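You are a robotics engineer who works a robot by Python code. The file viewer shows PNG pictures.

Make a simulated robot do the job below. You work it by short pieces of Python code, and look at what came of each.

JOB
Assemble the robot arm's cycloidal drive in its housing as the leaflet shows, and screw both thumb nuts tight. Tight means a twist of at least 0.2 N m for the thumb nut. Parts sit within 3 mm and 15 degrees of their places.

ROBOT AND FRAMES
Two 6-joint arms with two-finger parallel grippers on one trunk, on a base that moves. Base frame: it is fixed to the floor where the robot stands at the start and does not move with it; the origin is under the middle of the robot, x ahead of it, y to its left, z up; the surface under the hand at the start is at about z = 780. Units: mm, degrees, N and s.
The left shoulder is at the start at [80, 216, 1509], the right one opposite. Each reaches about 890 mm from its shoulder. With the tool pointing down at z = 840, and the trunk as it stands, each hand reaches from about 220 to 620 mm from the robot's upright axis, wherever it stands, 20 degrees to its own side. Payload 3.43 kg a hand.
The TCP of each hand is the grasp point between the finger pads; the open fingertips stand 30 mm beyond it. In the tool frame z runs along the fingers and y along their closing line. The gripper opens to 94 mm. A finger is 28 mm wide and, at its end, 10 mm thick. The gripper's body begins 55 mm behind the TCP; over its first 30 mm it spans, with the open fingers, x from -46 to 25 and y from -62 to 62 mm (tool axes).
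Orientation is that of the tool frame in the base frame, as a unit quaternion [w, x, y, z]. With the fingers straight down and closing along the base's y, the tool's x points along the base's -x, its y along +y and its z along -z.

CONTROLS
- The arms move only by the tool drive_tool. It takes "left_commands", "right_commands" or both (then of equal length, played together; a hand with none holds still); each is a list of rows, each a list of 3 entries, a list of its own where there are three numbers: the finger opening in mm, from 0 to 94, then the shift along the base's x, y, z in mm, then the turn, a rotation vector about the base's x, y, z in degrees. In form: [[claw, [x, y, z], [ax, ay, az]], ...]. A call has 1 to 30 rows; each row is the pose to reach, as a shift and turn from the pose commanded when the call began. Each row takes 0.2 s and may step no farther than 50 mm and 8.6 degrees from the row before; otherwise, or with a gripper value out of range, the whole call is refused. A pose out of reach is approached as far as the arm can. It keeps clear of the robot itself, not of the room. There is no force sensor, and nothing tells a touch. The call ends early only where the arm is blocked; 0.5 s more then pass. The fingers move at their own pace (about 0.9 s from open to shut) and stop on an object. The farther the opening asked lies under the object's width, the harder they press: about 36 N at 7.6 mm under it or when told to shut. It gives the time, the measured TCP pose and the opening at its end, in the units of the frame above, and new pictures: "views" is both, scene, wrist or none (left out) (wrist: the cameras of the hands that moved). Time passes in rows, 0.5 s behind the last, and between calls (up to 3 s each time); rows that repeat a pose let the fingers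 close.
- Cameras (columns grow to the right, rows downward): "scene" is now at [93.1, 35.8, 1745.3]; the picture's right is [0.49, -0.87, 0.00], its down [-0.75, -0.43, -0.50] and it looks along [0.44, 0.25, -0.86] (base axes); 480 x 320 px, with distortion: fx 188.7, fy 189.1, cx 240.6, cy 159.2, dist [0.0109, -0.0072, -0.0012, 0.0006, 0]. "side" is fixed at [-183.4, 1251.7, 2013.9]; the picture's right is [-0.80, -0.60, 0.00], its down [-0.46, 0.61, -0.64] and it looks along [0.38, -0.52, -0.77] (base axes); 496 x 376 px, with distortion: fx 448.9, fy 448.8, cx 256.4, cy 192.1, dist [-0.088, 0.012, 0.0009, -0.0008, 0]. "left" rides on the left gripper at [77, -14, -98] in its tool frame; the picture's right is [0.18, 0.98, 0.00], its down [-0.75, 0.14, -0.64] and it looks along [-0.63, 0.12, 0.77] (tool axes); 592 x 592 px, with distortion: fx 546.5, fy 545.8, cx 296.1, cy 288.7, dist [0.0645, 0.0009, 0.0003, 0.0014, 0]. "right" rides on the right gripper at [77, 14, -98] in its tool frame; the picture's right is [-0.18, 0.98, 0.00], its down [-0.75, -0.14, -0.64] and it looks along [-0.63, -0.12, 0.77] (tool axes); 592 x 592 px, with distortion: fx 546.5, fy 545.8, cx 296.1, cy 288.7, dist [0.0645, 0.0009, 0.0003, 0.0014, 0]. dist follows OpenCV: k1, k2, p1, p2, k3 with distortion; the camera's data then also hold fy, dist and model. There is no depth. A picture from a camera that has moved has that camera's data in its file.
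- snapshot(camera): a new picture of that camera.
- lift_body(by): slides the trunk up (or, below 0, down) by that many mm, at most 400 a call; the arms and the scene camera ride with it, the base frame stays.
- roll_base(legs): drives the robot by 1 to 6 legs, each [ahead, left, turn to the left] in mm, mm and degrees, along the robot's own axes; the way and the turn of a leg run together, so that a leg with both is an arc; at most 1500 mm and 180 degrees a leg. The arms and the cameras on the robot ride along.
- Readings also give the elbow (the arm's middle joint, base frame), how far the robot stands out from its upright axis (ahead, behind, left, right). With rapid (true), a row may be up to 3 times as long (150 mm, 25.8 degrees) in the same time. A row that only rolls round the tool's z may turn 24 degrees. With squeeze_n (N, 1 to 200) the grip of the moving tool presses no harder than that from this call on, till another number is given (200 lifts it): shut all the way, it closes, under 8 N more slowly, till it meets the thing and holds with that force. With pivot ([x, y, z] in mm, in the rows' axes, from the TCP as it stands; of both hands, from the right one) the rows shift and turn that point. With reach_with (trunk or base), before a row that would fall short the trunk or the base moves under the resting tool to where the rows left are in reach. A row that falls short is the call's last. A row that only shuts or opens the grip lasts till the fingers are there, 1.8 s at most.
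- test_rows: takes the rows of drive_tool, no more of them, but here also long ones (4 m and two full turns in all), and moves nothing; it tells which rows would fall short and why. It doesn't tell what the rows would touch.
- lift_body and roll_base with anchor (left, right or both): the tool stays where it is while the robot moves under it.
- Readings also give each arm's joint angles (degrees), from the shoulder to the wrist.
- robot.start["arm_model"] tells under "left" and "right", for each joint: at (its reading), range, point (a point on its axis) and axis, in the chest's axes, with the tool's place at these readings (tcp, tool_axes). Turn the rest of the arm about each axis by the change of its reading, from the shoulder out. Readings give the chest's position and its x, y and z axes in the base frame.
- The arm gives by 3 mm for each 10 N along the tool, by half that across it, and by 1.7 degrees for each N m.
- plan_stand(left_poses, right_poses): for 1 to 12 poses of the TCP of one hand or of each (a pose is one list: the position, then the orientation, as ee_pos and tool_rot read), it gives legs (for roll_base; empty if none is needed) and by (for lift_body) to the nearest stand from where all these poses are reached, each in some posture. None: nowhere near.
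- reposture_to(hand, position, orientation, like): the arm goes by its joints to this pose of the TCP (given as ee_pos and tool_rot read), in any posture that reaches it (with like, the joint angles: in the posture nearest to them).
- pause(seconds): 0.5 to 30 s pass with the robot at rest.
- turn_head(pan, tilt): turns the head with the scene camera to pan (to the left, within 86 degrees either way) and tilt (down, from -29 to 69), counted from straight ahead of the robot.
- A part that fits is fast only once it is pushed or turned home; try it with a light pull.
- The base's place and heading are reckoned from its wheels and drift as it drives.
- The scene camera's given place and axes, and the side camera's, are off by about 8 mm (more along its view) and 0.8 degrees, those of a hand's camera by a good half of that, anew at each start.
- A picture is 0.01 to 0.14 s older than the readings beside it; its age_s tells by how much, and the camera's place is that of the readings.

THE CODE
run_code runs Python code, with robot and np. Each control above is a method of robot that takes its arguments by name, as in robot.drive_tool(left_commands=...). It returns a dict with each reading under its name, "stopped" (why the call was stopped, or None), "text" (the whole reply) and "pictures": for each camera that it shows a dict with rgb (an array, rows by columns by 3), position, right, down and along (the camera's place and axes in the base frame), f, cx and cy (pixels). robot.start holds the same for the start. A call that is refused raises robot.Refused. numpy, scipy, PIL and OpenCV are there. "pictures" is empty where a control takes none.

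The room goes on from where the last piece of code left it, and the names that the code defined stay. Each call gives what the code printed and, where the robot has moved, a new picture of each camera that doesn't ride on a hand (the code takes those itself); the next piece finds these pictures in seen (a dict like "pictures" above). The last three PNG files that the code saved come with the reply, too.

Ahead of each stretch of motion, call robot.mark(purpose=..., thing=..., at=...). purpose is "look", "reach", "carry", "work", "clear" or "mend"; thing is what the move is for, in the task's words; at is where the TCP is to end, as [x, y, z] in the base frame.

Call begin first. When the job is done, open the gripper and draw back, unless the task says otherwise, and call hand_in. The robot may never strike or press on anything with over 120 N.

Request:
begin()

```text
The code runs in /workdir/runs/start0.
time_s: 0.0
left_ee_pos: [277.0, 368.3, 1044.1]
left_tool_rot: [0.0, 0.0, 1.0, 0.0]
left_opening: 93.9
left_joint angles: [37.7, -14.4, 0.0, 129.6, 0.0, -115.2, -37.7]
left_elbow: [40.4, 185.3, 1149.1]
right_ee_pos: [525.7, 87.3, 1126.9]
right_tool_rot: [0.001, 0.0, 1.0, 0.0]
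right_opening: 94.1
right_joint angles: [-34.3, 34.3, 0.0, 80.9, 0.0, -115.1, 34.3]
right_elbow: [273.0, -82.8, 1229.0]
trunk travel left (down, up): [-840.0, 0.0]
robot x, y, heading: [-1.9, -0.1, -0.1]
stands out: [578.0, 332.0, 430.0, 313.0]
chest position: [1.2, -0.8, 1508.8]
chest axes: [[1.0, 0.0, -0.0002], [0.0, 1.0, -0.0001], [0.0002, 0.0001, 1.0]]
head pan, tilt: [29.6, 59.8]
at 0 s; pictures: scene, side
```

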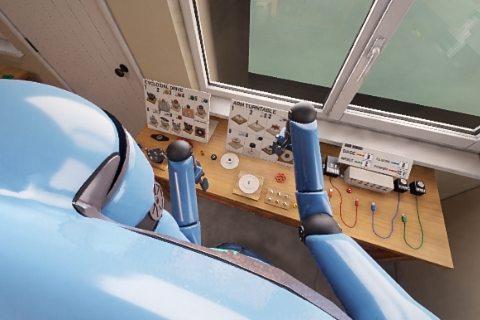

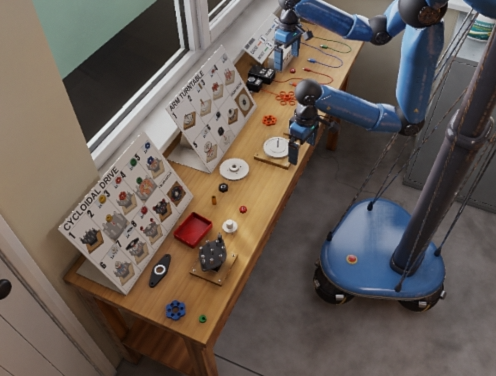

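```python
from PIL import Image
import cv2, json
print(robot.start.keys())
print({k:v for k,v in robot.start.items() if k not in ('pictures','text')})
def save(p,name,s=1,crop=None):
    im=Image.fromarray(p['rgb'])
    if crop: im=im.crop(crop)
    if s!=1: im=im.resize((int(im.width*s),int(im.height*s)),Image.LANCZOS)
    im.save(name)
pl=robot.snapshot(camera='left')
print(pl.keys())
print({k:v for k,v in pl['pictures']['left'].items() if k!='rgb'})
save(pl['pictures']['left'],'l.png',1.5)
ps=robot.snapshot(camera='side'); save(ps['pictures']['side'],'s.png',4,(40,100,300,350))
pc=robot.snapshot(camera='scene'); save(pc['pictures']['scene'],'c.png',5,(120,60,340,230))
```

```text
dict_keys(['stopped', 'text', 'time_s', 'left_ee_pos', 'left_tool_rot', 'left_opening', 'left_joint angles', 'left_elbow', 'right_ee_pos', 'right_tool_rot', 'right_opening', 'right_joint angles', 'right_elbow', 'trunk travel left (down, up)', 'robot x, y, heading', 'stands out', 'chest position', 'chest axes', 'head pan, tilt', 'pictures', 'arm_model'])
{'stopped': None, 'time_s': 0.0, 'left_ee_pos': [277.0, 368.3, 1044.1], 'left_tool_rot': [0.0, 0.0, 1.0, 0.0], 'left_opening': 93.9, 'left_joint angles': [37.7, -14.4, 0.0, 129.6, 0.0, -115.2, -37.7], 'left_elbow': [40.4, 185.3, 1149.1], 'right_ee_pos': [525.7, 87.3, 1126.9], 'right_tool_rot': [0.001, 0.0, 1.0, 0.0], 'right_opening': 94.1, 'right_joint angles': [-34.3, 34.3, 0.0, 80.9, 0.0, -115.1, 34.3], 'right_elbow': [273.0, -82.8, 1229.0], 'trunk travel left (down, up)': [-840.0, 0.0], 'robot x, y, heading': [-1.9, -0.1, -0.1], 'stands out': [578.0, 332.0, 430.0, 313.0], 'chest position': [1.2, -0.8, 1508.8], 'chest axes': [[1.0, 0.0, -0.0002], [0.0, 1.0, -0.0001], [0.0002, 0.0001, 1.0]], 'head pan, tilt': [29.6, 59.8], 'arm_model': {'left':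 {'at': [37.73, -14.37, 0.0, 129.57, 0.0, -115.17, -37.73], 'range': [[-107.0, 107.0], [-66.0, 124.0], [0.0, 0.0], [2.0, 147.0], [-164.0, 164.0], [-115.0, 115.0], [-172.0, 172.0]], 'point': [[79.7, 215.5, 102.1], [79.7, 215.5, 0.2], [58.4, 199.0, -105.1], [37.0, 182.4, -360.1], [122.2, 248.3, -350.3], [276.7, 367.9, -258.3], [276.8, 367.9, -328.3]], 'axis': [[-0.0002, -0.0001, 1.0], [0.612, -0.7909, 0.0], [0.0, 0.0, 0.0], [0.612, -0.7909, 0.0], [-0.7155, -0.5537, -0.426], [0.612, -0.7909, 0.0], [-0.0006, -0.0005, 1.0]], 'slides': [False, False, False, False, False, False, False], 'tcp': [276.8, 368.0, -463.3], 'tool_axes': [[-1.0, 0.0, -0.0006], [0.0, 1.0, 0.0005], [0.0006, 0.0005, -1.0]]}, 'right': {'at': [-34.33, 34.26, 0.0, 80.89, 0.0, -115.08, 34.33], 'range': [[-107.0, 107.0], [-66.0, 124.0], [0.0, 0.0], [2.0, 147.0], [-164.0, 164.0], [-115.0, 115.0], [-172.0, 172.0]], 'point': [[79.7, -215.8, 102.1], [79.7, -215.8, 0.2], [130.3, -181.2, -89.7], [273.5, -83.4, -278.5], [362.5, -22.7, -268.8], [523.9, 87.6, -177.0], [524.0, 87.6, -247.0]], 'axis': [[0.0002, 0.0001, -1.0], [0.564, -0.8258, 0.0], [0.0, 0.0, 0.0], [0.564, -0.8258, 0.0], [0.7474, 0.5105, 0.4252], [0.564, -0.8258, 0.0], [0.0012, 0.0008, -1.0]], 'slides': [False, False, False, False, False, False, False], 'tcp': [524.1, 87.7, -382.0], 'tool_axes': [[-1.0, 0.0, -0.0012], [0.0, 1.0, 0.0008], [0.0012, 0.0008, -1.0]]}}}
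dict_keys(['stopped', 'text', 'taken', 'pictures'])
{'position': array([ 199.3,  353.7, 1142.5]), 'right': array([-1.852e-01,  9.827e-01, -2.000e-04]), 'down': array([0.7528, 0.1421, 0.6427]), 'along': array([ 0.6316,  0.1188, -0.7661]), 'f': 546.5, 'cx': 296.1, 'cy': 288.7, 'fy': 545.8, 'dist': array([0.0645, 0.0009, 0.0003, 0.0014, 0.    ]), 'model': 'radial', 'age_s': 0.045}
at 0 s; pictures: l.png, s.png, c.png
```

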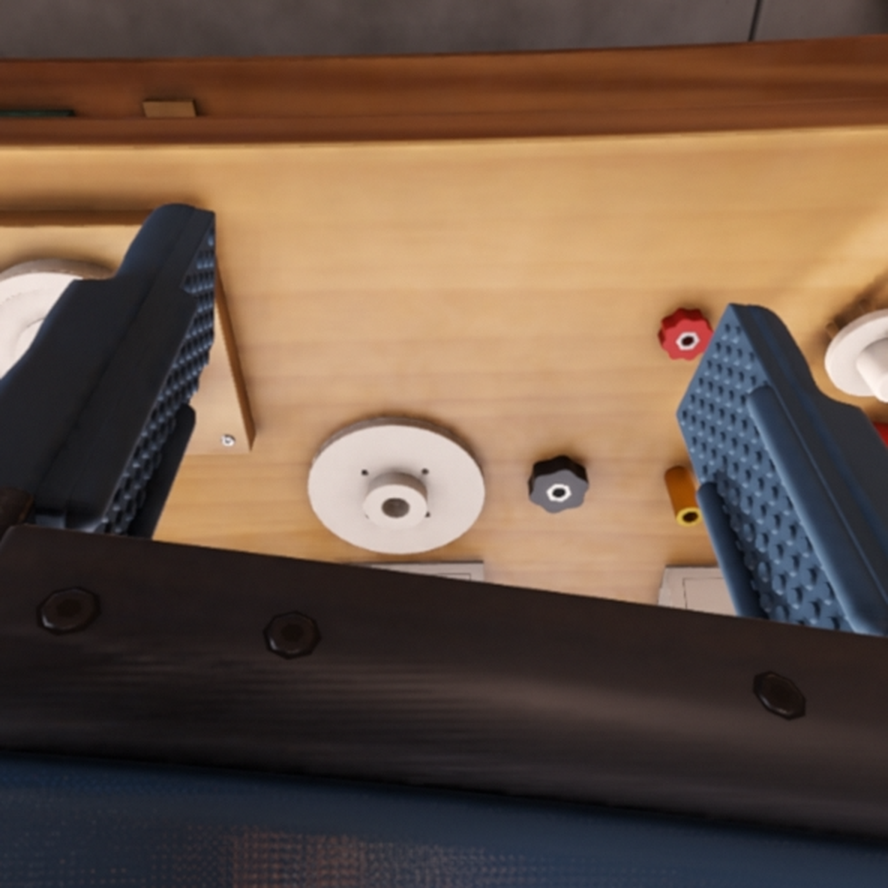

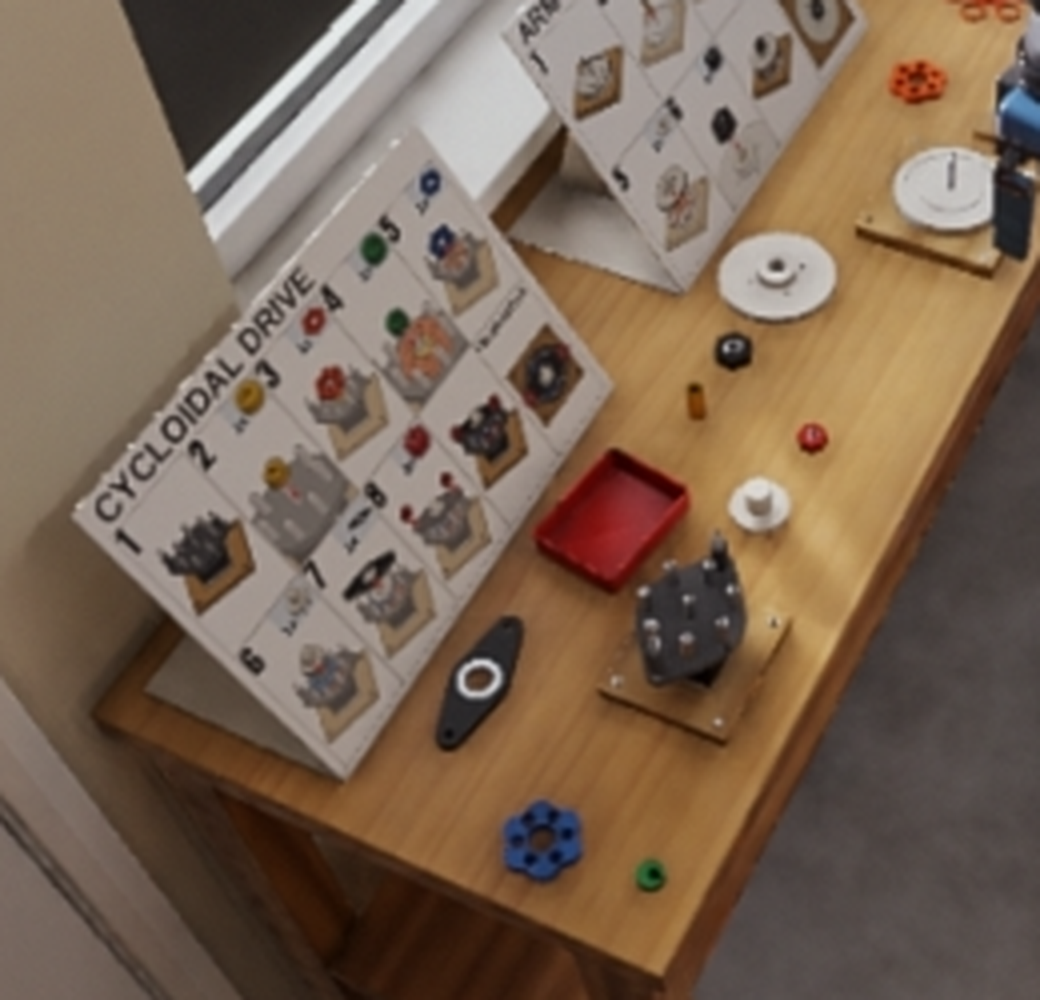

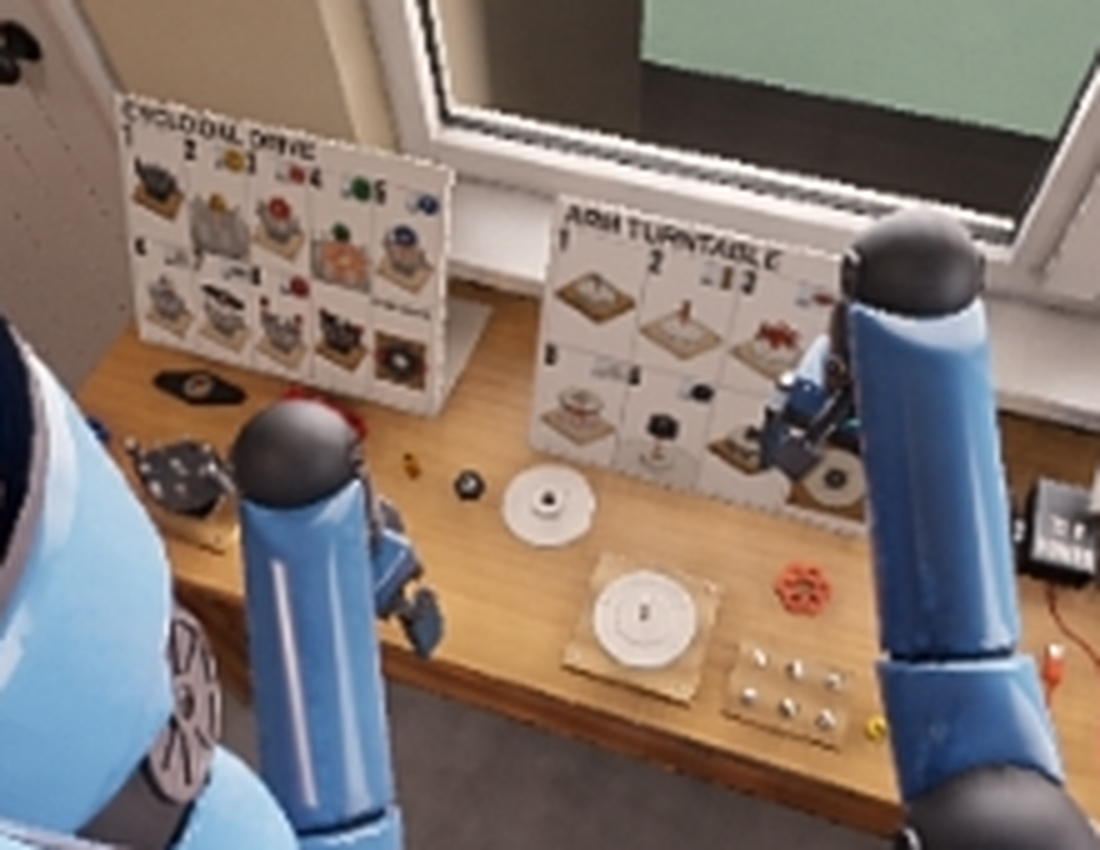

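```python
pr=robot.snapshot(camera='right'); save(pr['pictures']['right'],'r.png',1.5)
save(ps['pictures']['side'],'s.png',5,(190,0,400,200))
save(pc['pictures']['scene'],'c.png',5,(250,110,470,290))
for n,p in (('side',ps),('scene',pc),('right',pr)): print({k:v for k,v in p['pictures'][n].items() if k!='rgb'})
```

```text
{'position': array([-183.4, 1251.7, 2013.9]), 'right': array([-0.8015, -0.5981,  0.    ]), 'down': array([-0.4581,  0.6139, -0.6428]), 'along': array([ 0.3844, -0.5152, -0.766 ]), 'f': 448.9, 'cx': 256.4, 'cy': 192.1, 'fy': 448.8, 'dist': array([-0.088 ,  0.012 ,  0.0009, -0.0008,  0.    ]), 'model': 'radial', 'age_s': 0.12}
{'position': array([  93.1,   35.8, 1745.3]), 'right': array([ 0.4937, -0.8696,  0.    ]), 'down': array([-0.7514, -0.4265, -0.5035]), 'along': array([ 0.4379,  0.2486, -0.864 ]), 'f': 188.7, 'cx': 240.6, 'cy': 159.2, 'fy': 189.1, 'dist': array([ 0.0109, -0.0072, -0.0012,  0.0006,  0.    ]), 'model': 'radial', 'age_s': 0.045}
{'position': array([ 446.5,  103.5, 1222.8]), 'right': array([1.842e-01, 9.829e-01, 4.000e-04]), 'down': array([ 0.7523, -0.1413,  0.6435]), 'along': array([ 0.6325, -0.1183, -0.7654]), 'f': 546.5, 'cx': 296.1, 'cy': 288.7, 'fy': 545.8, 'dist': array([0.0645, 0.0009, 0.0003, 0.0014, 0.    ]), 'model': 'radial', 'age_s': 0.025}
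at 0 s; pictures: r.png, s.png, c.png
```

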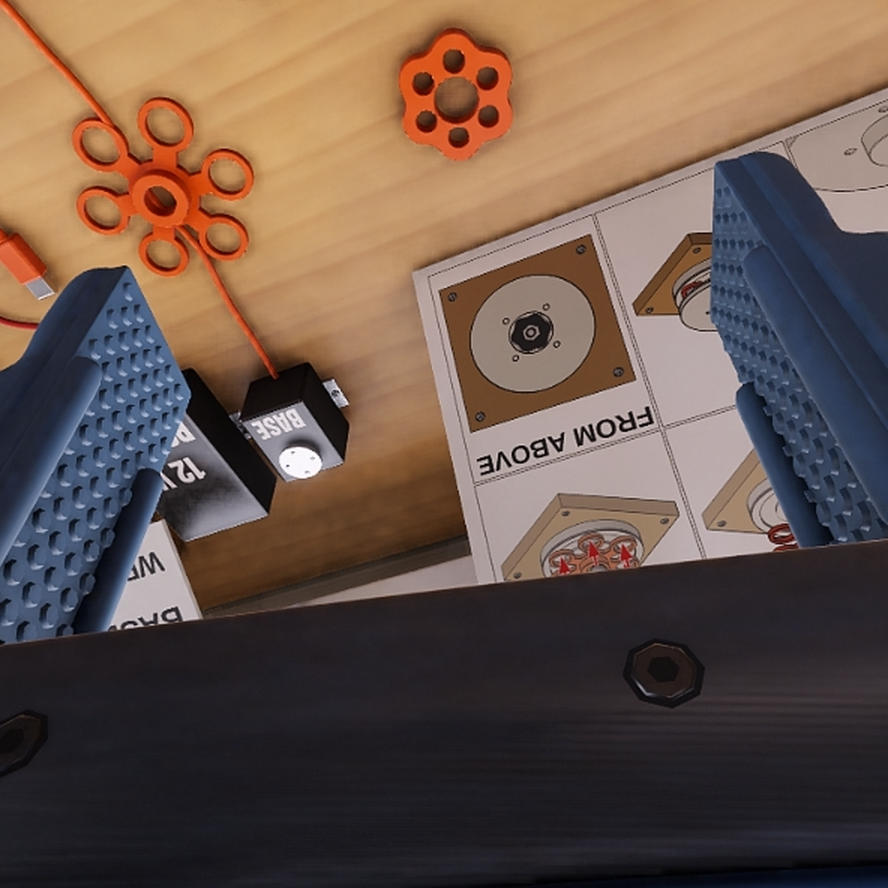

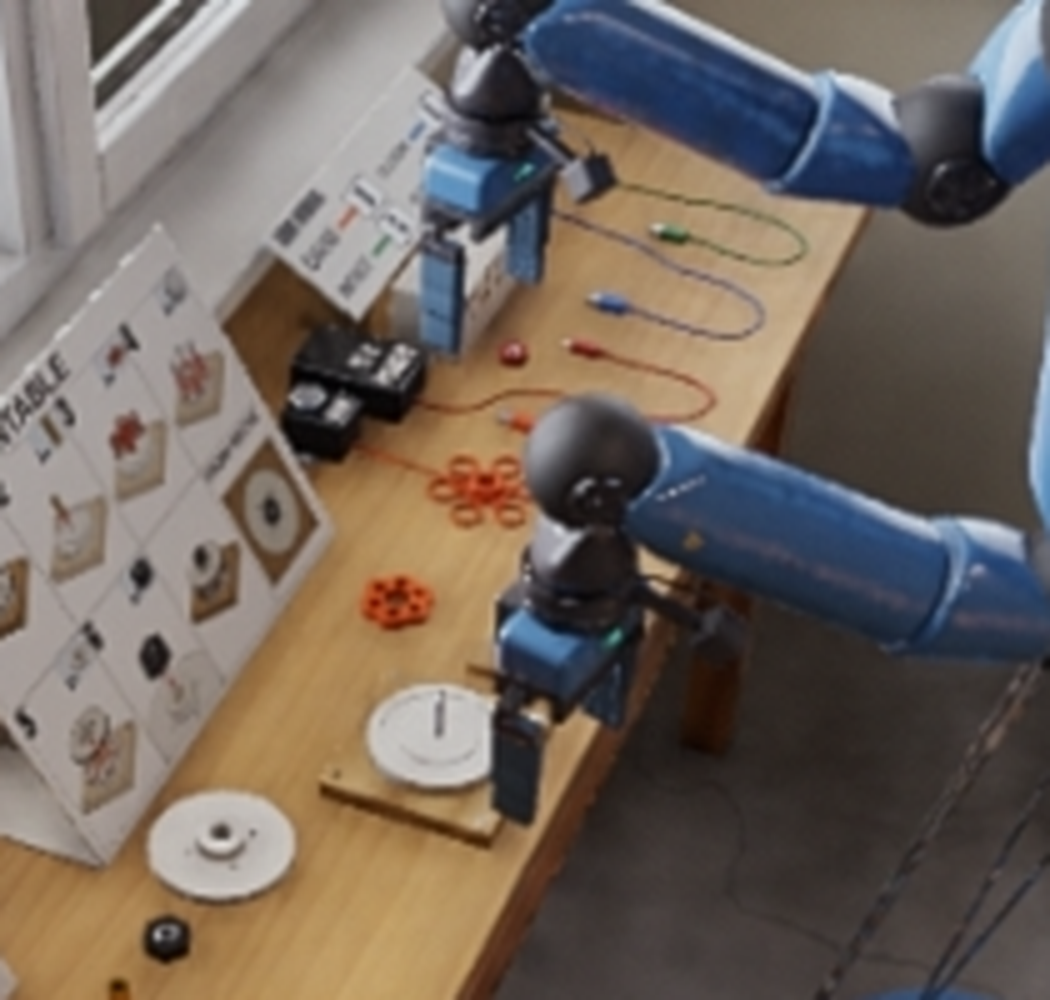

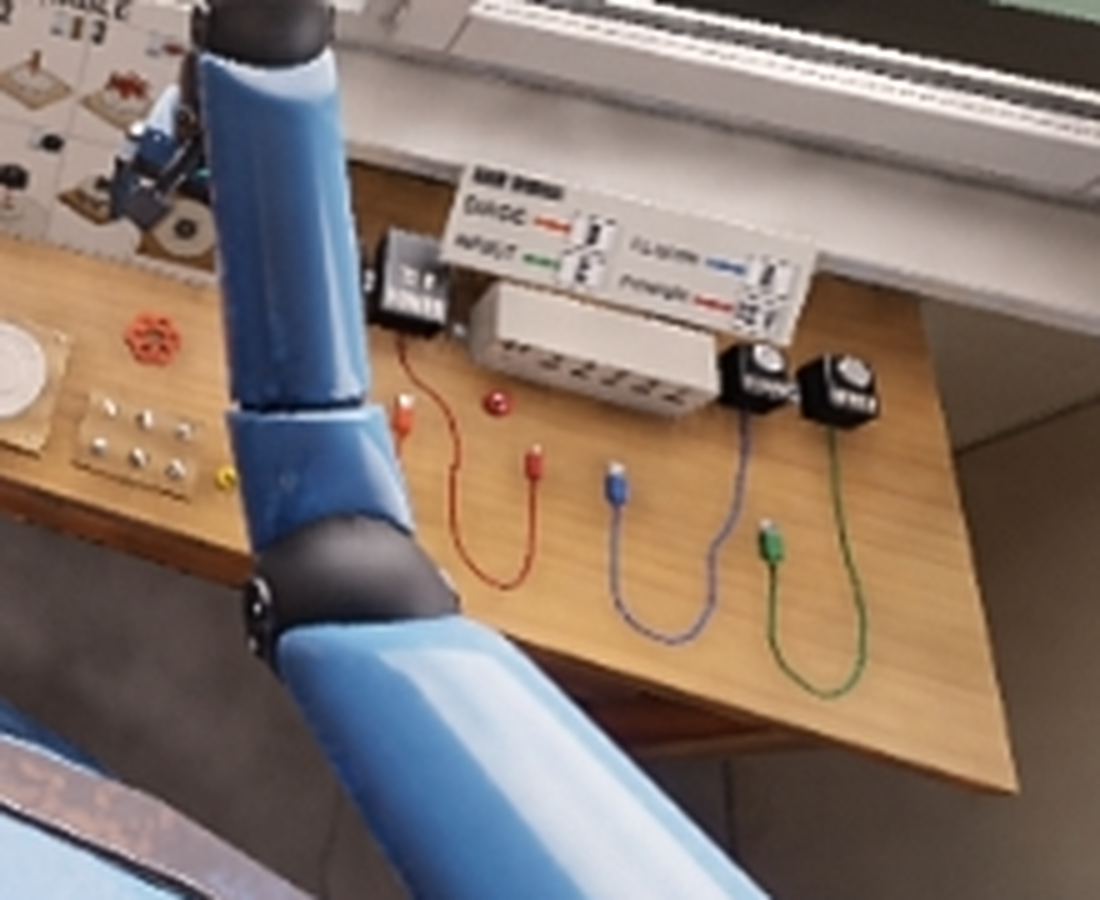

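```python
from scipy.spatial.transform import Rotation as Rot
def Kd(p):
    return np.array([[p['f'],0,p['cx']],[0,p.get('fy',p['f']),p['cy']],[0,0,1.]]), np.array(p.get('dist',np.zeros(5)),float)
def Rc(p):
    R=np.array([p['right'],p['down'],p['along']],float).T
    U,S,Vt=np.linalg.svd(R); return U@Vt
def ray(p,u,v):
    K,d=Kd(p)
    x=cv2.undistortPointsIter(np.array([[[u,v]]],float),K,d,None,None,(3,50,1e-9))[0,0]
    r=Rc(p)@np.array([x[0],x[1],1]); return r/np.linalg.norm(r)
def onz(p,u,v,z):
    r=ray(p,u,v); o=np.array(p['position'],float); return o+r*(z-o[2])/r[2]
def proj(p,P):
    K,d=Kd(p); P=np.atleast_2d(np.array(P,float))
    Q=(P-np.array(p['position']))@Rc(p)
    return cv2.projectPoints(Q,np.zeros(3),np.zeros(3),K,d)[0][:,0]
def tri(obs):
    A=np.zeros((3,3));b=np.zeros(3)
    for p,u,v in obs:
        r=ray(p,u,v);M=np.eye(3)-np.outer(r,r);A+=M;b+=M@np.array(p['position'])
    X=np.linalg.solve(A,b)
    return X,[np.round(proj(p,X)[0]-[u,v],1) for p,u,v in obs]
np.set_printoptions(precision=1,suppress=True)
S0=ps['pictures']['side'];C0=pc['pictures']['scene'];L0=pl['pictures']['left'];R0=pr['pictures']['right']
def sz(x,y): return (40+x/4-.5,100+y/4-.5)
def cz(x,y): return (120+x/5-.5,60+y/5-.5)
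def cz2(x,y): return (250+x/5-.5,110+y/5-.5)
for n,uv,z in [('housing',sz(688,600),850),('blue',sz(542,840),788),('green',sz(650,875),790),('cover',sz(480,678),785),('hub',sz(759,505),800),('nut1',sz(812,437),790),('tray',sz(612,520),785),('blacknut',sz(734,348),795),
  ('leafBL',sz(345,778),780),('leafBR',sz(612,385),780),('tbl corner',sz(662,975),780),('tbl corner back',sz(92,715),780),('tbl edge',sz(1035,270),780),('plate',sz(725,738),790),('plate',sz(600,688),790),('plate',sz(790,620),790)]:
    print(n,onz(S0,*uv,z))
for n,uv,z in [('orange',cz(803,588),788),('yellow',cz2(226,477),790),('nut2',cz2(497,402),790),('cover',cz(198,385),785),('black nut',cz(468,485),795),('edge',cz2(1015,790),780),('edge',cz2(0,500),780),('housing',cz(178,470),850),('leafBL',cz(140,340),780),('leafBR',cz(436,417),780)]:
    print(n,onz(C0,*uv,z))
print('L nut1',onz(L0,686/1.5,340/1.5,795),'black',onz(L0,559/1.5,491/1.5,797))
print('R orange',onz(R0,457/1.5,98/1.5,788))
print(tri([(S0,*sz(734,348)),(C0,*cz(468,485)),(L0,559/1.5,491/1.5)]))
print('TL',tri([(S0,*sz(75,515)),(C0,*cz(117,95))]))
print('TR',tri([(S0,*sz(412,130)),(C0,*cz(455,168))]))
```

```text
housing [373.6 735.  850. ]
blue [354.  931.9 788. ]
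green [271.7 905.2 790. ]
cover [488.7 859.9 785. ]
hub [410.8 606.2 800. ]
nut1 [424.4 517.4 790. ]
tray [507. 684. 785.]
blacknut [539.9 482.5 795. ]
leafBL [512.3 983.8 780. ]
leafBR [608.5 571.8 780. ]
tbl corner [219.1 954.5 780. ]
tbl corner back [ 712.7 1068.9  780. ]
tbl edge [383.3 228.4 780. ]
plate [299.2 786.5 790. ]
plate [404.7 811.3 790. ]
plate [324.9 674.  790. ]
orange [586.6  63.4 788. ]
yellow [478.6 -64.4 790. ]
nut2 [ 697.5 -285.4  790. ]
cover [469.2 841.9 785. ]
black nut [510.8 458.8 795. ]
edge [ 561.8 -778.7  780. ]
edge [345.8 126.9 780. ]
housing [342.9 726.4 850. ]
leafBL [489.4 961.6 780. ]
leafBR [580.  555.1 780. ]
L nut1 [403.3 515.5 795. ] black [515.2 481.3 797. ]
R orange [586.6  84.  788. ]
(array([531.2, 478. , 780.8]), [array([2.9, 2.9]), array([-0.5, -2.7]), array([-10.2,  -0.4])])
TL (array([ 659. , 1015.3, 1025.8]), [array([2.1, 2.1]), array([ 0.3, -1.4])])
TR (array([ 757.4,  604. , 1020.8]), [array([1.6, 1.9]), array([ 0.4, -1.4])])
at 0 s; pictures: none, as the robot has not moved
```

```python
from scipy.spatial.transform import Slerp
from scipy.interpolate import CubicSpline, PchipInterpolator
RD=Rot.from_matrix(np.diag([-1.,1,-1]))
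def ori(yaw,tilt=0,roll=0):
    return Rot.from_euler('z',yaw,degrees=True)*Rot.from_euler('y',-tilt,degrees=True)*Rot.from_euler('x',roll,degrees=True)*RD
def q2R(q): return Rot.from_quat([q[1],q[2],q[3],q[0]])
def R2q(R): q=R.as_quat(); return [q[3],q[0],q[1],q[2]]
def yawof(R):
    m=R.as_matrix(); return np.degrees(np.arctan2(-m[1,0],-m[0,0]))
CMD={h:dict(p=np.array(robot.start[h+'_ee_pos'],float),R=ori(0),o=94.) for h in ('left','right')}
LAST=robot.start
PICS=[]
def path(h,wps,n=None,vmax=42,wmax=7.2,blend=0.0):
    """wps: list of (pos,Rot,opening); smooth path from the commanded pose"""
    c=CMD[h]
    P=[c['p']]+[np.array(w[0],float) for w in wps]; Rs=[c['R']]+[w[1] for w in wps]; O=[c['o']]+[w[2] for w in wps]
    cost=[max(np.linalg.norm(P[i+1]-P[i])/vmax,np.degrees((Rs[i+1]*Rs[i].inv()).magnitude())/wmax,1e-3) for i in range(len(wps))]
    s=np.r_[0,np.cumsum(cost)]
    fp=PchipInterpolator(s,np.array(P)) if len(wps)>1 else (lambda t: P[0]+(P[1]-P[0])*t/s[-1])
    sl=Slerp(s,Rot.concatenate(Rs))
    N=n or int(np.ceil(s[-1]+1.0))
    while True:
        w=np.ones(N)
        if N>=3: w[0]=w[-1]=0.5
        t=np.minimum(np.cumsum(w)/w.sum()*s[-1],s[-1])
        poses=[(np.array(fp(x)),sl(x),float(np.interp(x,s,O))) for x in t]
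        pp=[(P[0],Rs[0],0)]+poses
        if all(np.linalg.norm(pp[i+1][0]-pp[i][0])<49 and np.degrees((pp[i+1][1]*pp[i][1].inv()).magnitude())<8.5 for i in range(N)): return poses
        N+=1
def rows(h,poses):
    c=CMD[h]
    return [[round(float(o),2),[round(float(x),3) for x in p-c['p']],[round(float(x),3) for x in (R*c['R'].inv()).as_rotvec(degrees=True)]] for p,R,o in poses]
def show(r,hs=('left','right')):
    for h in hs:
        R=q2R(r[h+'_tool_rot'])
        print(h,'pos',r[h+'_ee_pos'],'cmd',CMD[h]['p'],'yaw %.1f'%yawof(R),'rot err',(R*CMD[h]['R'].inv()).as_rotvec(degrees=True),'open',r[h+'_opening'],'J',r[h+'_joint angles'])
    print('t',r['time_s'],'chest',r['chest position'],'base',r['robot x, y, heading'],'stopped',r['stopped'])
def plan(left=None,right=None,**k):
    pz={h:path(h,w,**k) for h,w in (('left',left),('right',right)) if w}
    N=max(len(v) for v in pz.values())
    for it in range(3):
        k2=dict(k);k2['n']=N
        pz={h:path(h,w,**k2) for h,w in (('left',left),('right',right)) if w}
        N=max(len(v) for v in pz.values())
    return pz
def test(left=None,right=None,**k):
    pz=plan(left,right,**k)
    r=robot.test_rows(**{h+'_commands':rows(h,v) for h,v in pz.items()})
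    print(len(list(pz.values())[0]),'rows:',r['text'])
def play(pz,views='wrist',quiet=False,**kw):
    global LAST
    N=len(list(pz.values())[0])
    for i in range(0,N,30):
        part={h:v[i:i+30] for h,v in pz.items()}
        a=dict(kw)
        if i+30>=N and views: a['views']=views
        r=robot.drive_tool(**{h+'_commands':rows(h,v) for h,v in part.items()},**a)
        LAST=r
        for h,v in part.items(): CMD[h]=dict(p=v[-1][0].copy(),R=v[-1][1],o=v[-1][2])
        if r['stopped']: print('STOPPED',r['text']); break
    for h,p in r['pictures'].items():
        if h in pz: keep(h,p,r)
    if not quiet: show(r,list(pz))
    return r
def keep(h,p,r):
    p['hand']=h;p['ee']=np.array(r[h+'_ee_pos']);p['eR']=q2R(r[h+'_tool_rot']);p['cp']=CMD[h]['p'].copy();p['cR']=CMD[h]['R'];p['open']=r[h+'_opening'];p['J']=r[h+'_joint angles'];p['chest']=r['chest position']
    PICS.append(p);print('pic',len(PICS)-1,h)
def go(left=None,right=None,views='wrist',kw={},**k):
    return play(plan(left,right,**k),views,**kw)
def snap(h):
    p=robot.snapshot(camera=h)['pictures'][h]; keep(h,p,LAST); return p
keep('left',L0,LAST);keep('right',R0,LAST)
def up(i,name,s=1.7,crop=None):
    im=Image.fromarray(PICS[i]['rgb'])
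    if crop: im=im.crop(crop)
    im=im.resize((int(im.width*s),int(im.height*s)),Image.LANCZOS).rotate(180); im.save(name)
Rl=Rot.from_euler('z',13,degrees=True)*Rot.from_euler('y',-27,degrees=True)*ori(-8)
test(left=[([420,735,1065],Rl,0)])
print(robot.test_rows.__doc__)
```

```text
pic 0 left
pic 1 right
11 rows: every row is in reach
None
at 0 s; pictures: scene, side
```

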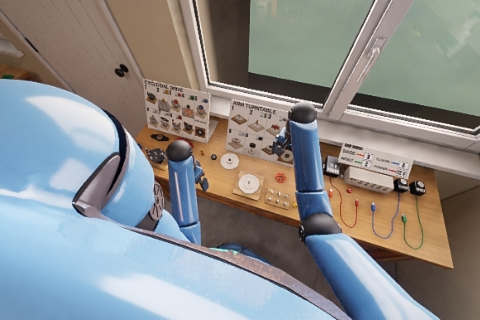

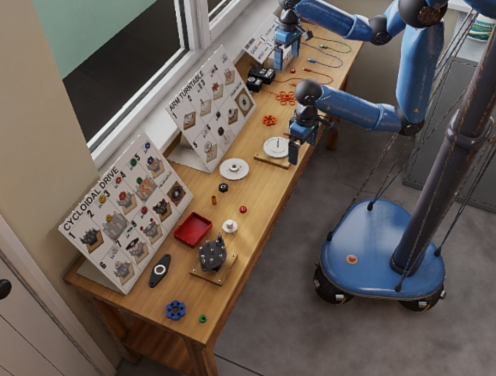

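```python
NOM={}
for h,p in (('left',L0),('right',R0)):
    NOM[h]=dict(t=np.array([77,-14 if h=='left' else 14,-98.]),R=RD.inv().as_matrix()@Rc(p))
def vcam(h,pos,R,cal=None):
    c=(cal or NOM)[h]; M=R.as_matrix()@c['R']
    return dict(position=np.array(pos)+R.apply(c['t']),right=M[:,0],down=M[:,1],along=M[:,2],f=546.5,fy=545.8,cx=296.1,cy=288.7,dist=L0['dist'])
leaf=[(500,975,780),(595,565,780),(659,1015,1025),(757,604,1021),(360,730,850)]
for pos,t in (([420,735,1065],27),([420,745,1085],33),([400,740,1100],33)):
    Rl=Rot.from_euler('z',13,degrees=True)*Rot.from_euler('y',-t,degrees=True)*ori(-10.6)
    print(proj(vcam('left',pos,Rl),leaf).tolist())
```

```text
[[641.0343943957054, -52.055360605638555], [-29.921213531627643, -50.82313187245035], [591.186403670336, 391.31382046860597], [24.72631115225272, 385.7808706417397], [331.4773585817465, -612.8665760849194]]
[[649.7020975077733, -150.46175994050736], [-71.49896896400503, -150.57415416639577], [569.9506489675202, 322.42353855729283], [18.849491761019237, 317.6133003173315], [292.0851308990063, -926.2855422241987]]
[[624.97123844679, -132.26368170577985], [-44.55944872102623, -132.2641816000197], [555.1983341295409, 310.2608295620247], [34.540780157940844, 305.84101955025454], [294.2105331481108, -730.747524192429]]
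at 0 s; pictures: none, as the robot has not moved
```

```python
for pos,t in (([390,735,1070],22),([380,735,1060],23),([370,730,1050],24),([385,735,1090],20)):
    Rl=Rot.from_euler('z',13,degrees=True)*Rot.from_euler('y',-t,degrees=True)*ori(-10.6)
    print(np.round(proj(vcam('left',pos,Rl),leaf)).tolist()); test(left=[(pos,Rl,0)])
```

```text
[[588.0, 33.0], [1.0, 34.0], [569.0, 430.0], [28.0, 425.0], [302.0, -324.0]]
11 rows: every row is in reach
[[583.0, 46.0], [-1.0, 46.0], [562.0, 438.0], [29.0, 433.0], [295.0, -283.0]]
11 rows: every row is in reach
[[585.0, 60.0], [5.0, 60.0], [561.0, 446.0], [37.0, 441.0], [302.0, -238.0]]
10 rows: every row is in reach
[[572.0, 40.0], [14.0, 40.0], [561.0, 422.0], [33.0, 417.0], [298.0, -293.0]]
11 rows: every row is in reach
at 0 s; pictures: scene, side
```

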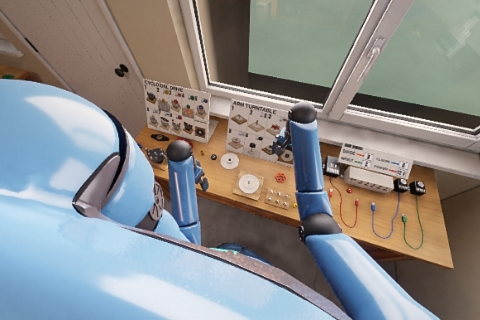

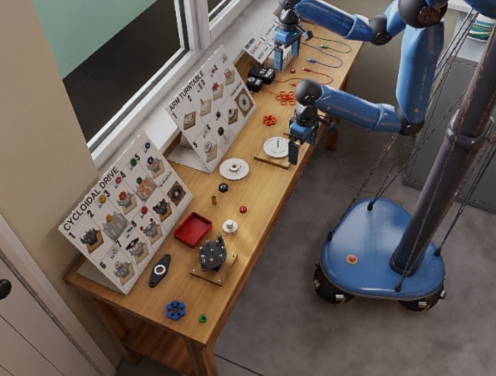

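```python
Rl=Rot.from_euler('z',13,degrees=True)*Rot.from_euler('y',-23.5,degrees=True)*ori(-10.6)
robot.mark(purpose='look',thing='cycloidal drive leaflet',at=[388,735,1072])
r=go(left=[([388,735,1072],Rl,4)])
up(2,'l.png',2.2)
```

```text
pic 2 left
left pos [388.5, 735.8, 1073.0] cmd [ 388.  735. 1072.] yaw 1.3 rot err [-0.3  0.  -0.2] open 2.9 J [65.6, 34.0, 0.0, 68.5, 18.6, -88.0, -61.6]
t 3.2 chest [1.3, -0.3, 1508.8] base [-1.9, -0.1, -0.1] stopped None
at 3 s; pictures: scene, side, l.png
```

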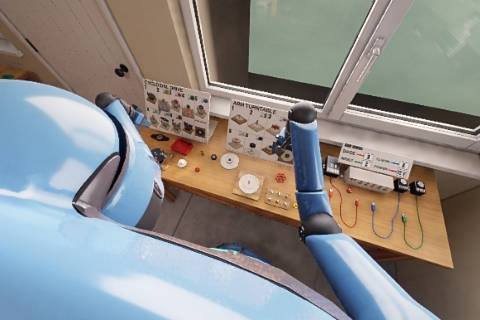

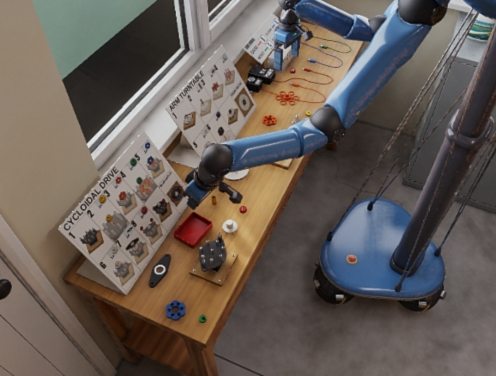

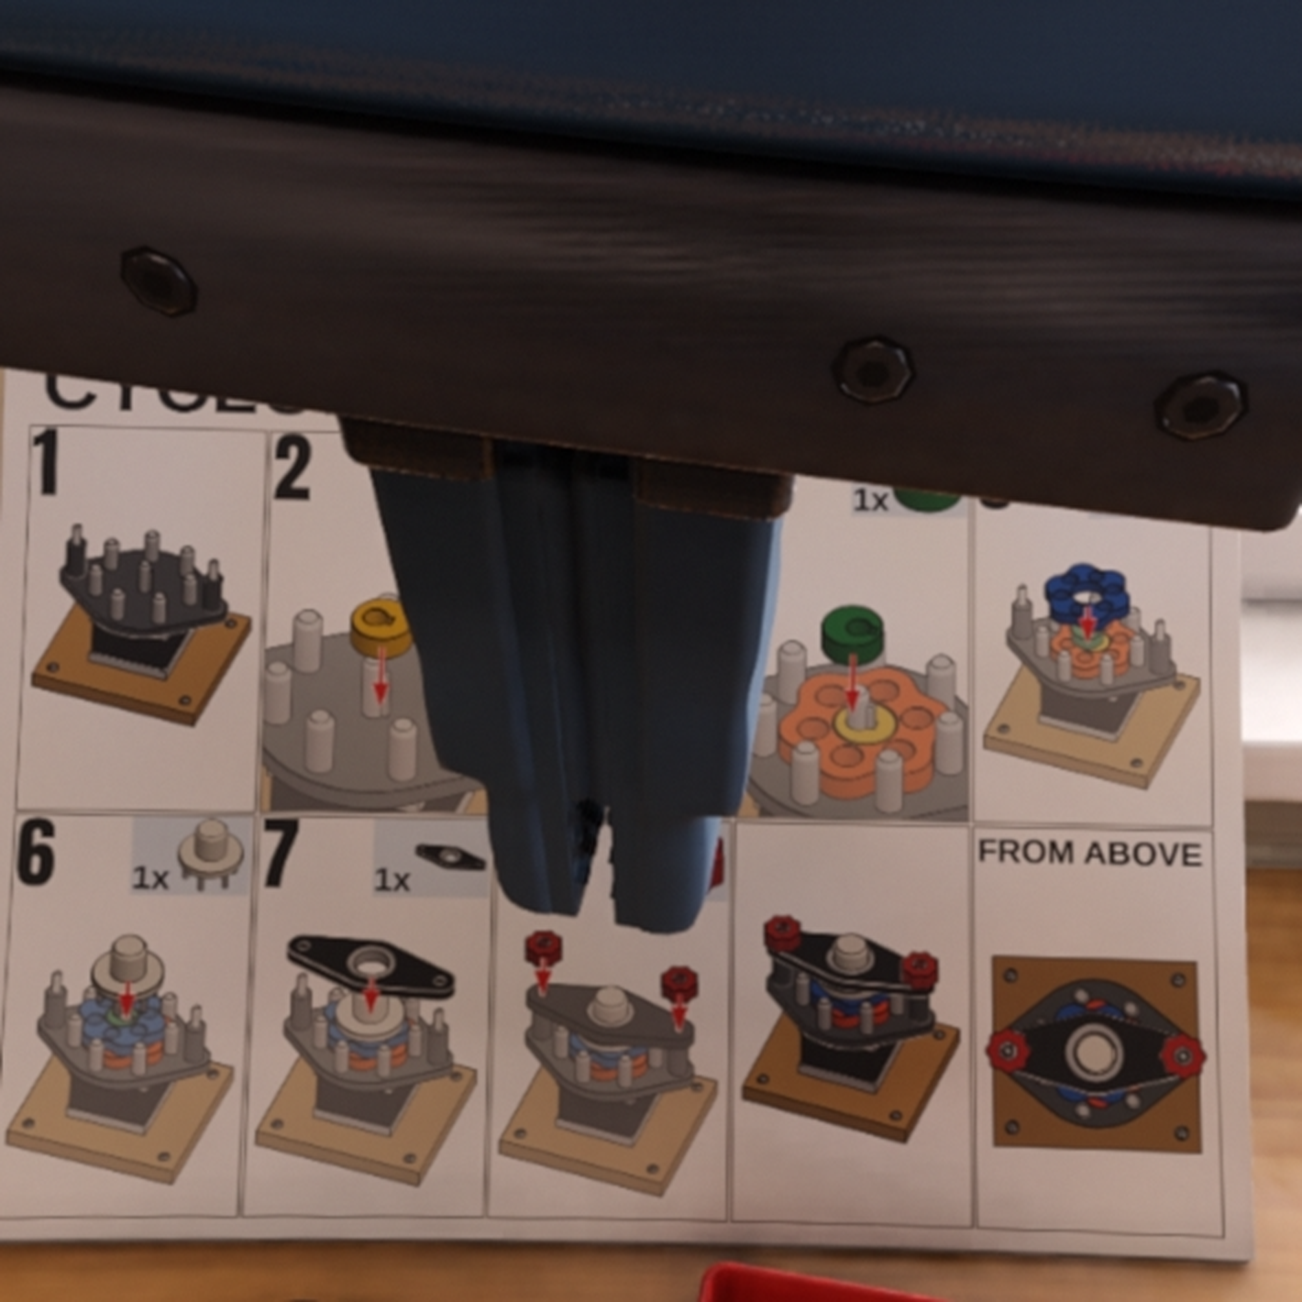

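```python
def upr(i,name,box,s):
    im=Image.fromarray(PICS[i]['rgb']).rotate(180).crop(box)
    im.resize((int(im.width*s),int(im.height*s)),Image.BICUBIC).save(name)
upr(2,'a.png',(0,220,230,380),6)
upr(2,'b.png',(330,220,560,380),6)
upr(2,'c.png',(0,365,230,545),6)
```

```text
at 3 s; pictures: a.png, b.png, c.png
```

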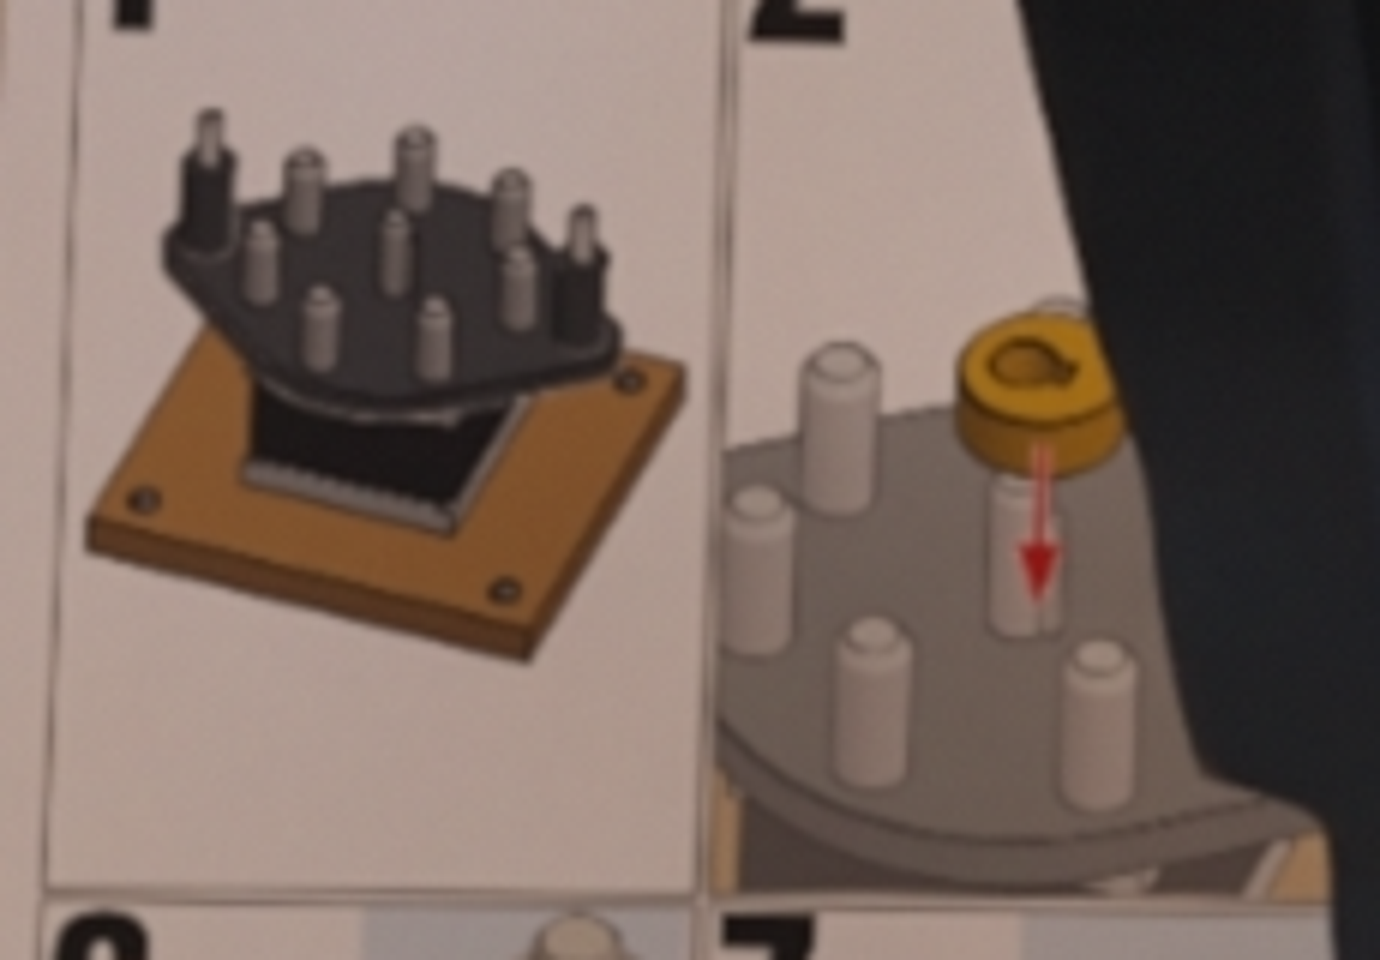

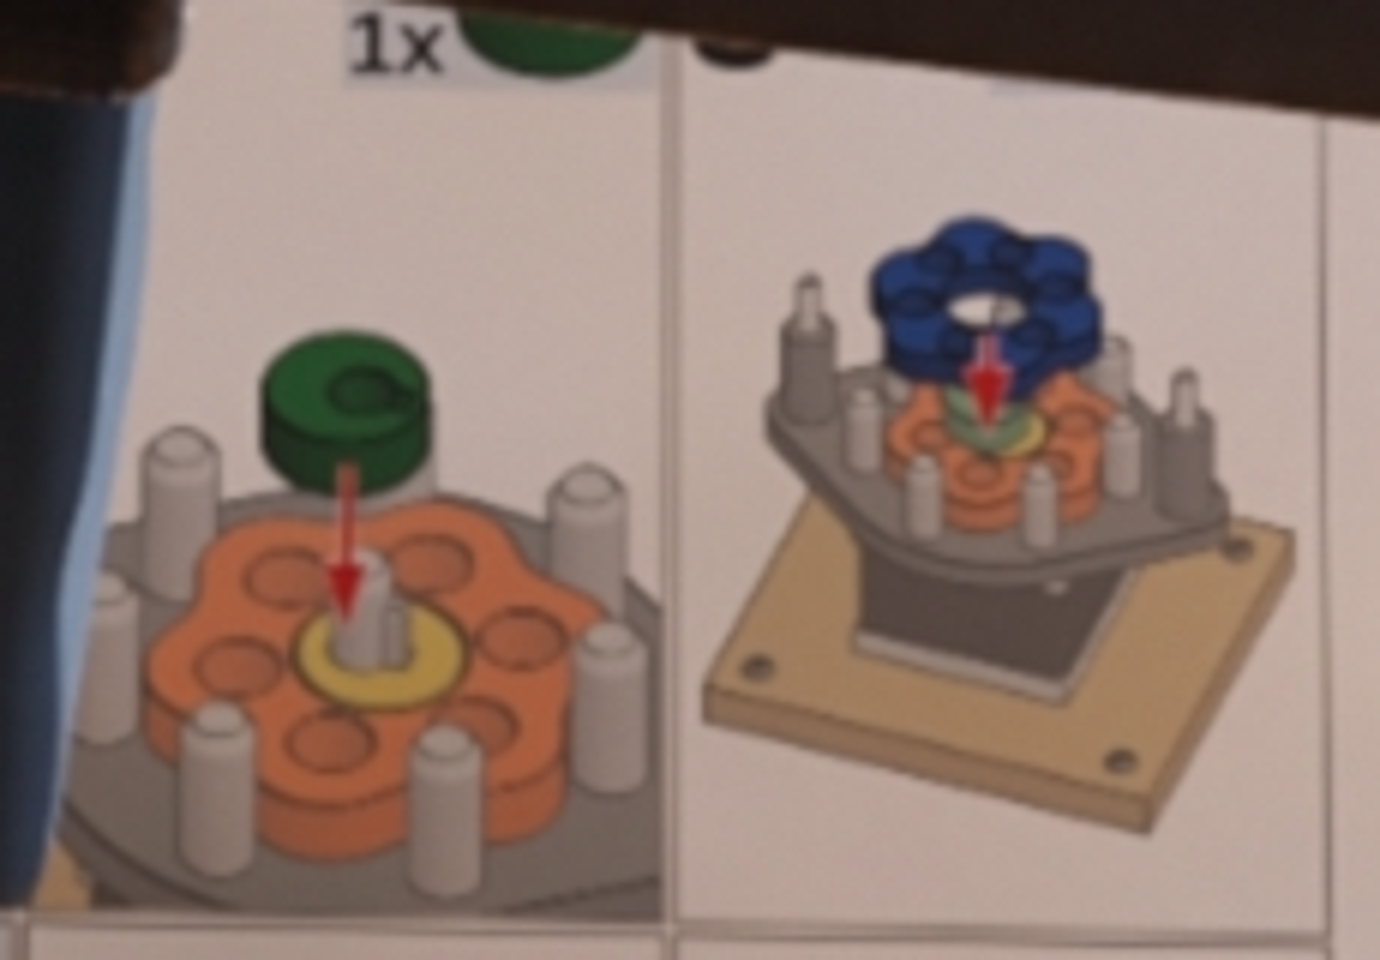

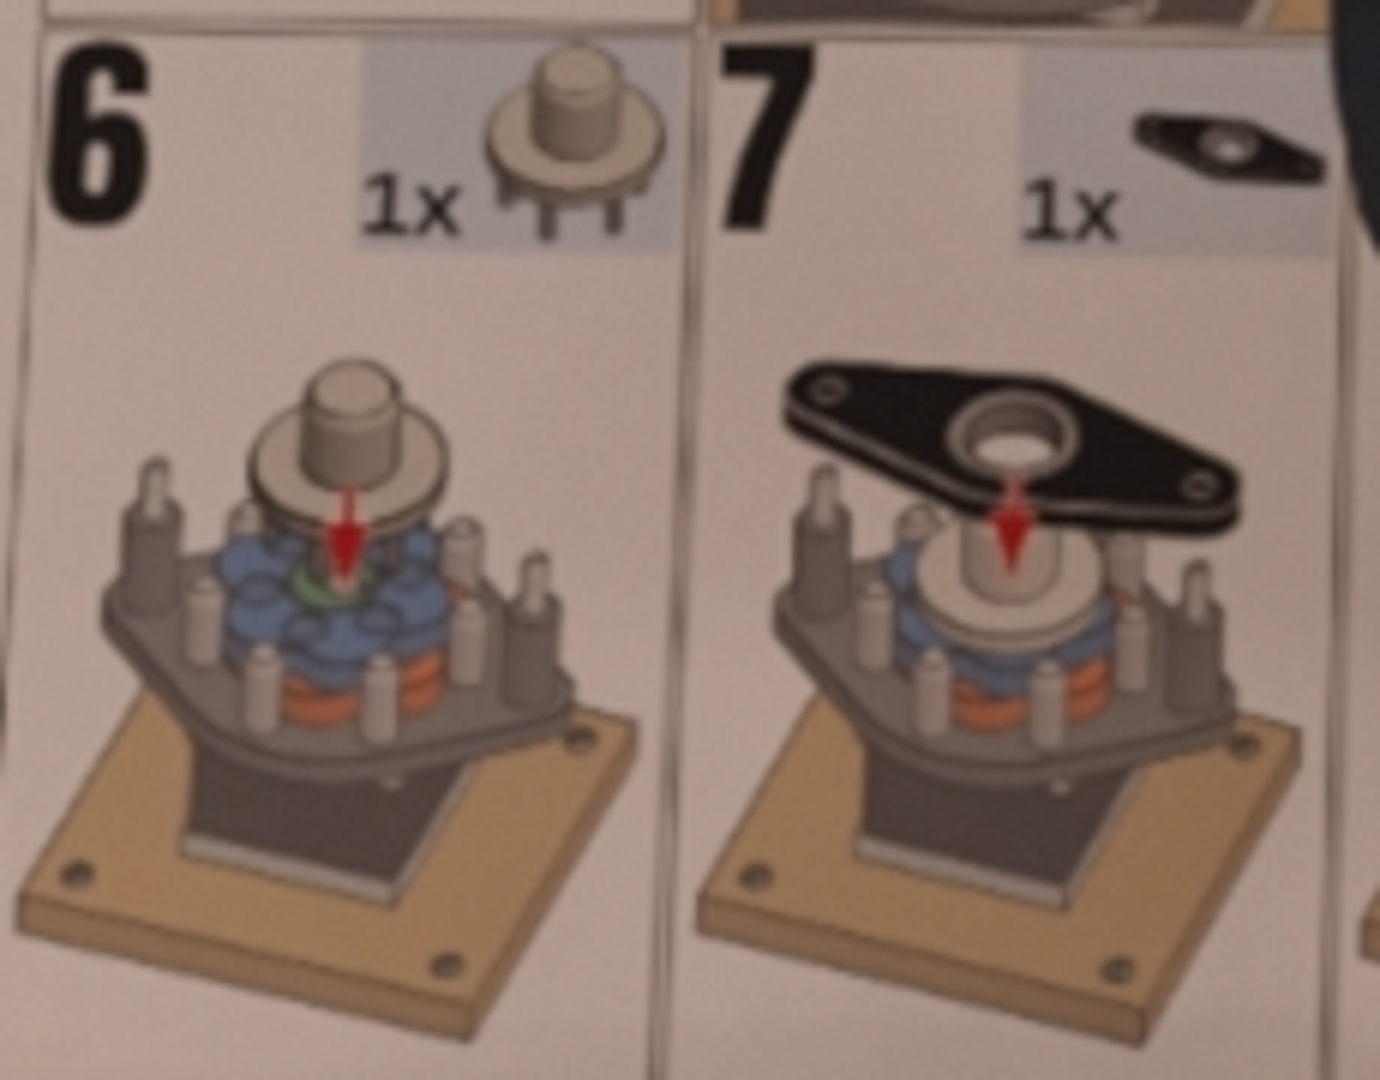

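```python
tp=[338,728,978]
print(np.round(proj(vcam('left',tp,ori(2)),[(355,730,850),(355,730,780)])))
test(left=[(tp,ori(2),94)])
robot.mark(purpose='look',thing='housing',at=tp)
r=go(left=[(tp,ori(2),94)],n=6)
up(3,'l.png',2.2)
```

```text
[[291. 119.]
 [292.  64.]]
5 rows: every row is in reach
pic 3 left
left pos [338.4, 728.2, 977.9] cmd [338. 728. 978.] yaw 2.1 rot err [ 0.  -0.1  0.1] open 93.9 J [63.3, 40.0, 0.0, 43.8, 0.1, -83.7, -61.1]
t 4.9 chest [1.2, -0.6, 1508.8] base [-1.9, -0.1, -0.1] stopped None
at 5 s; pictures: scene, side, l.png
```

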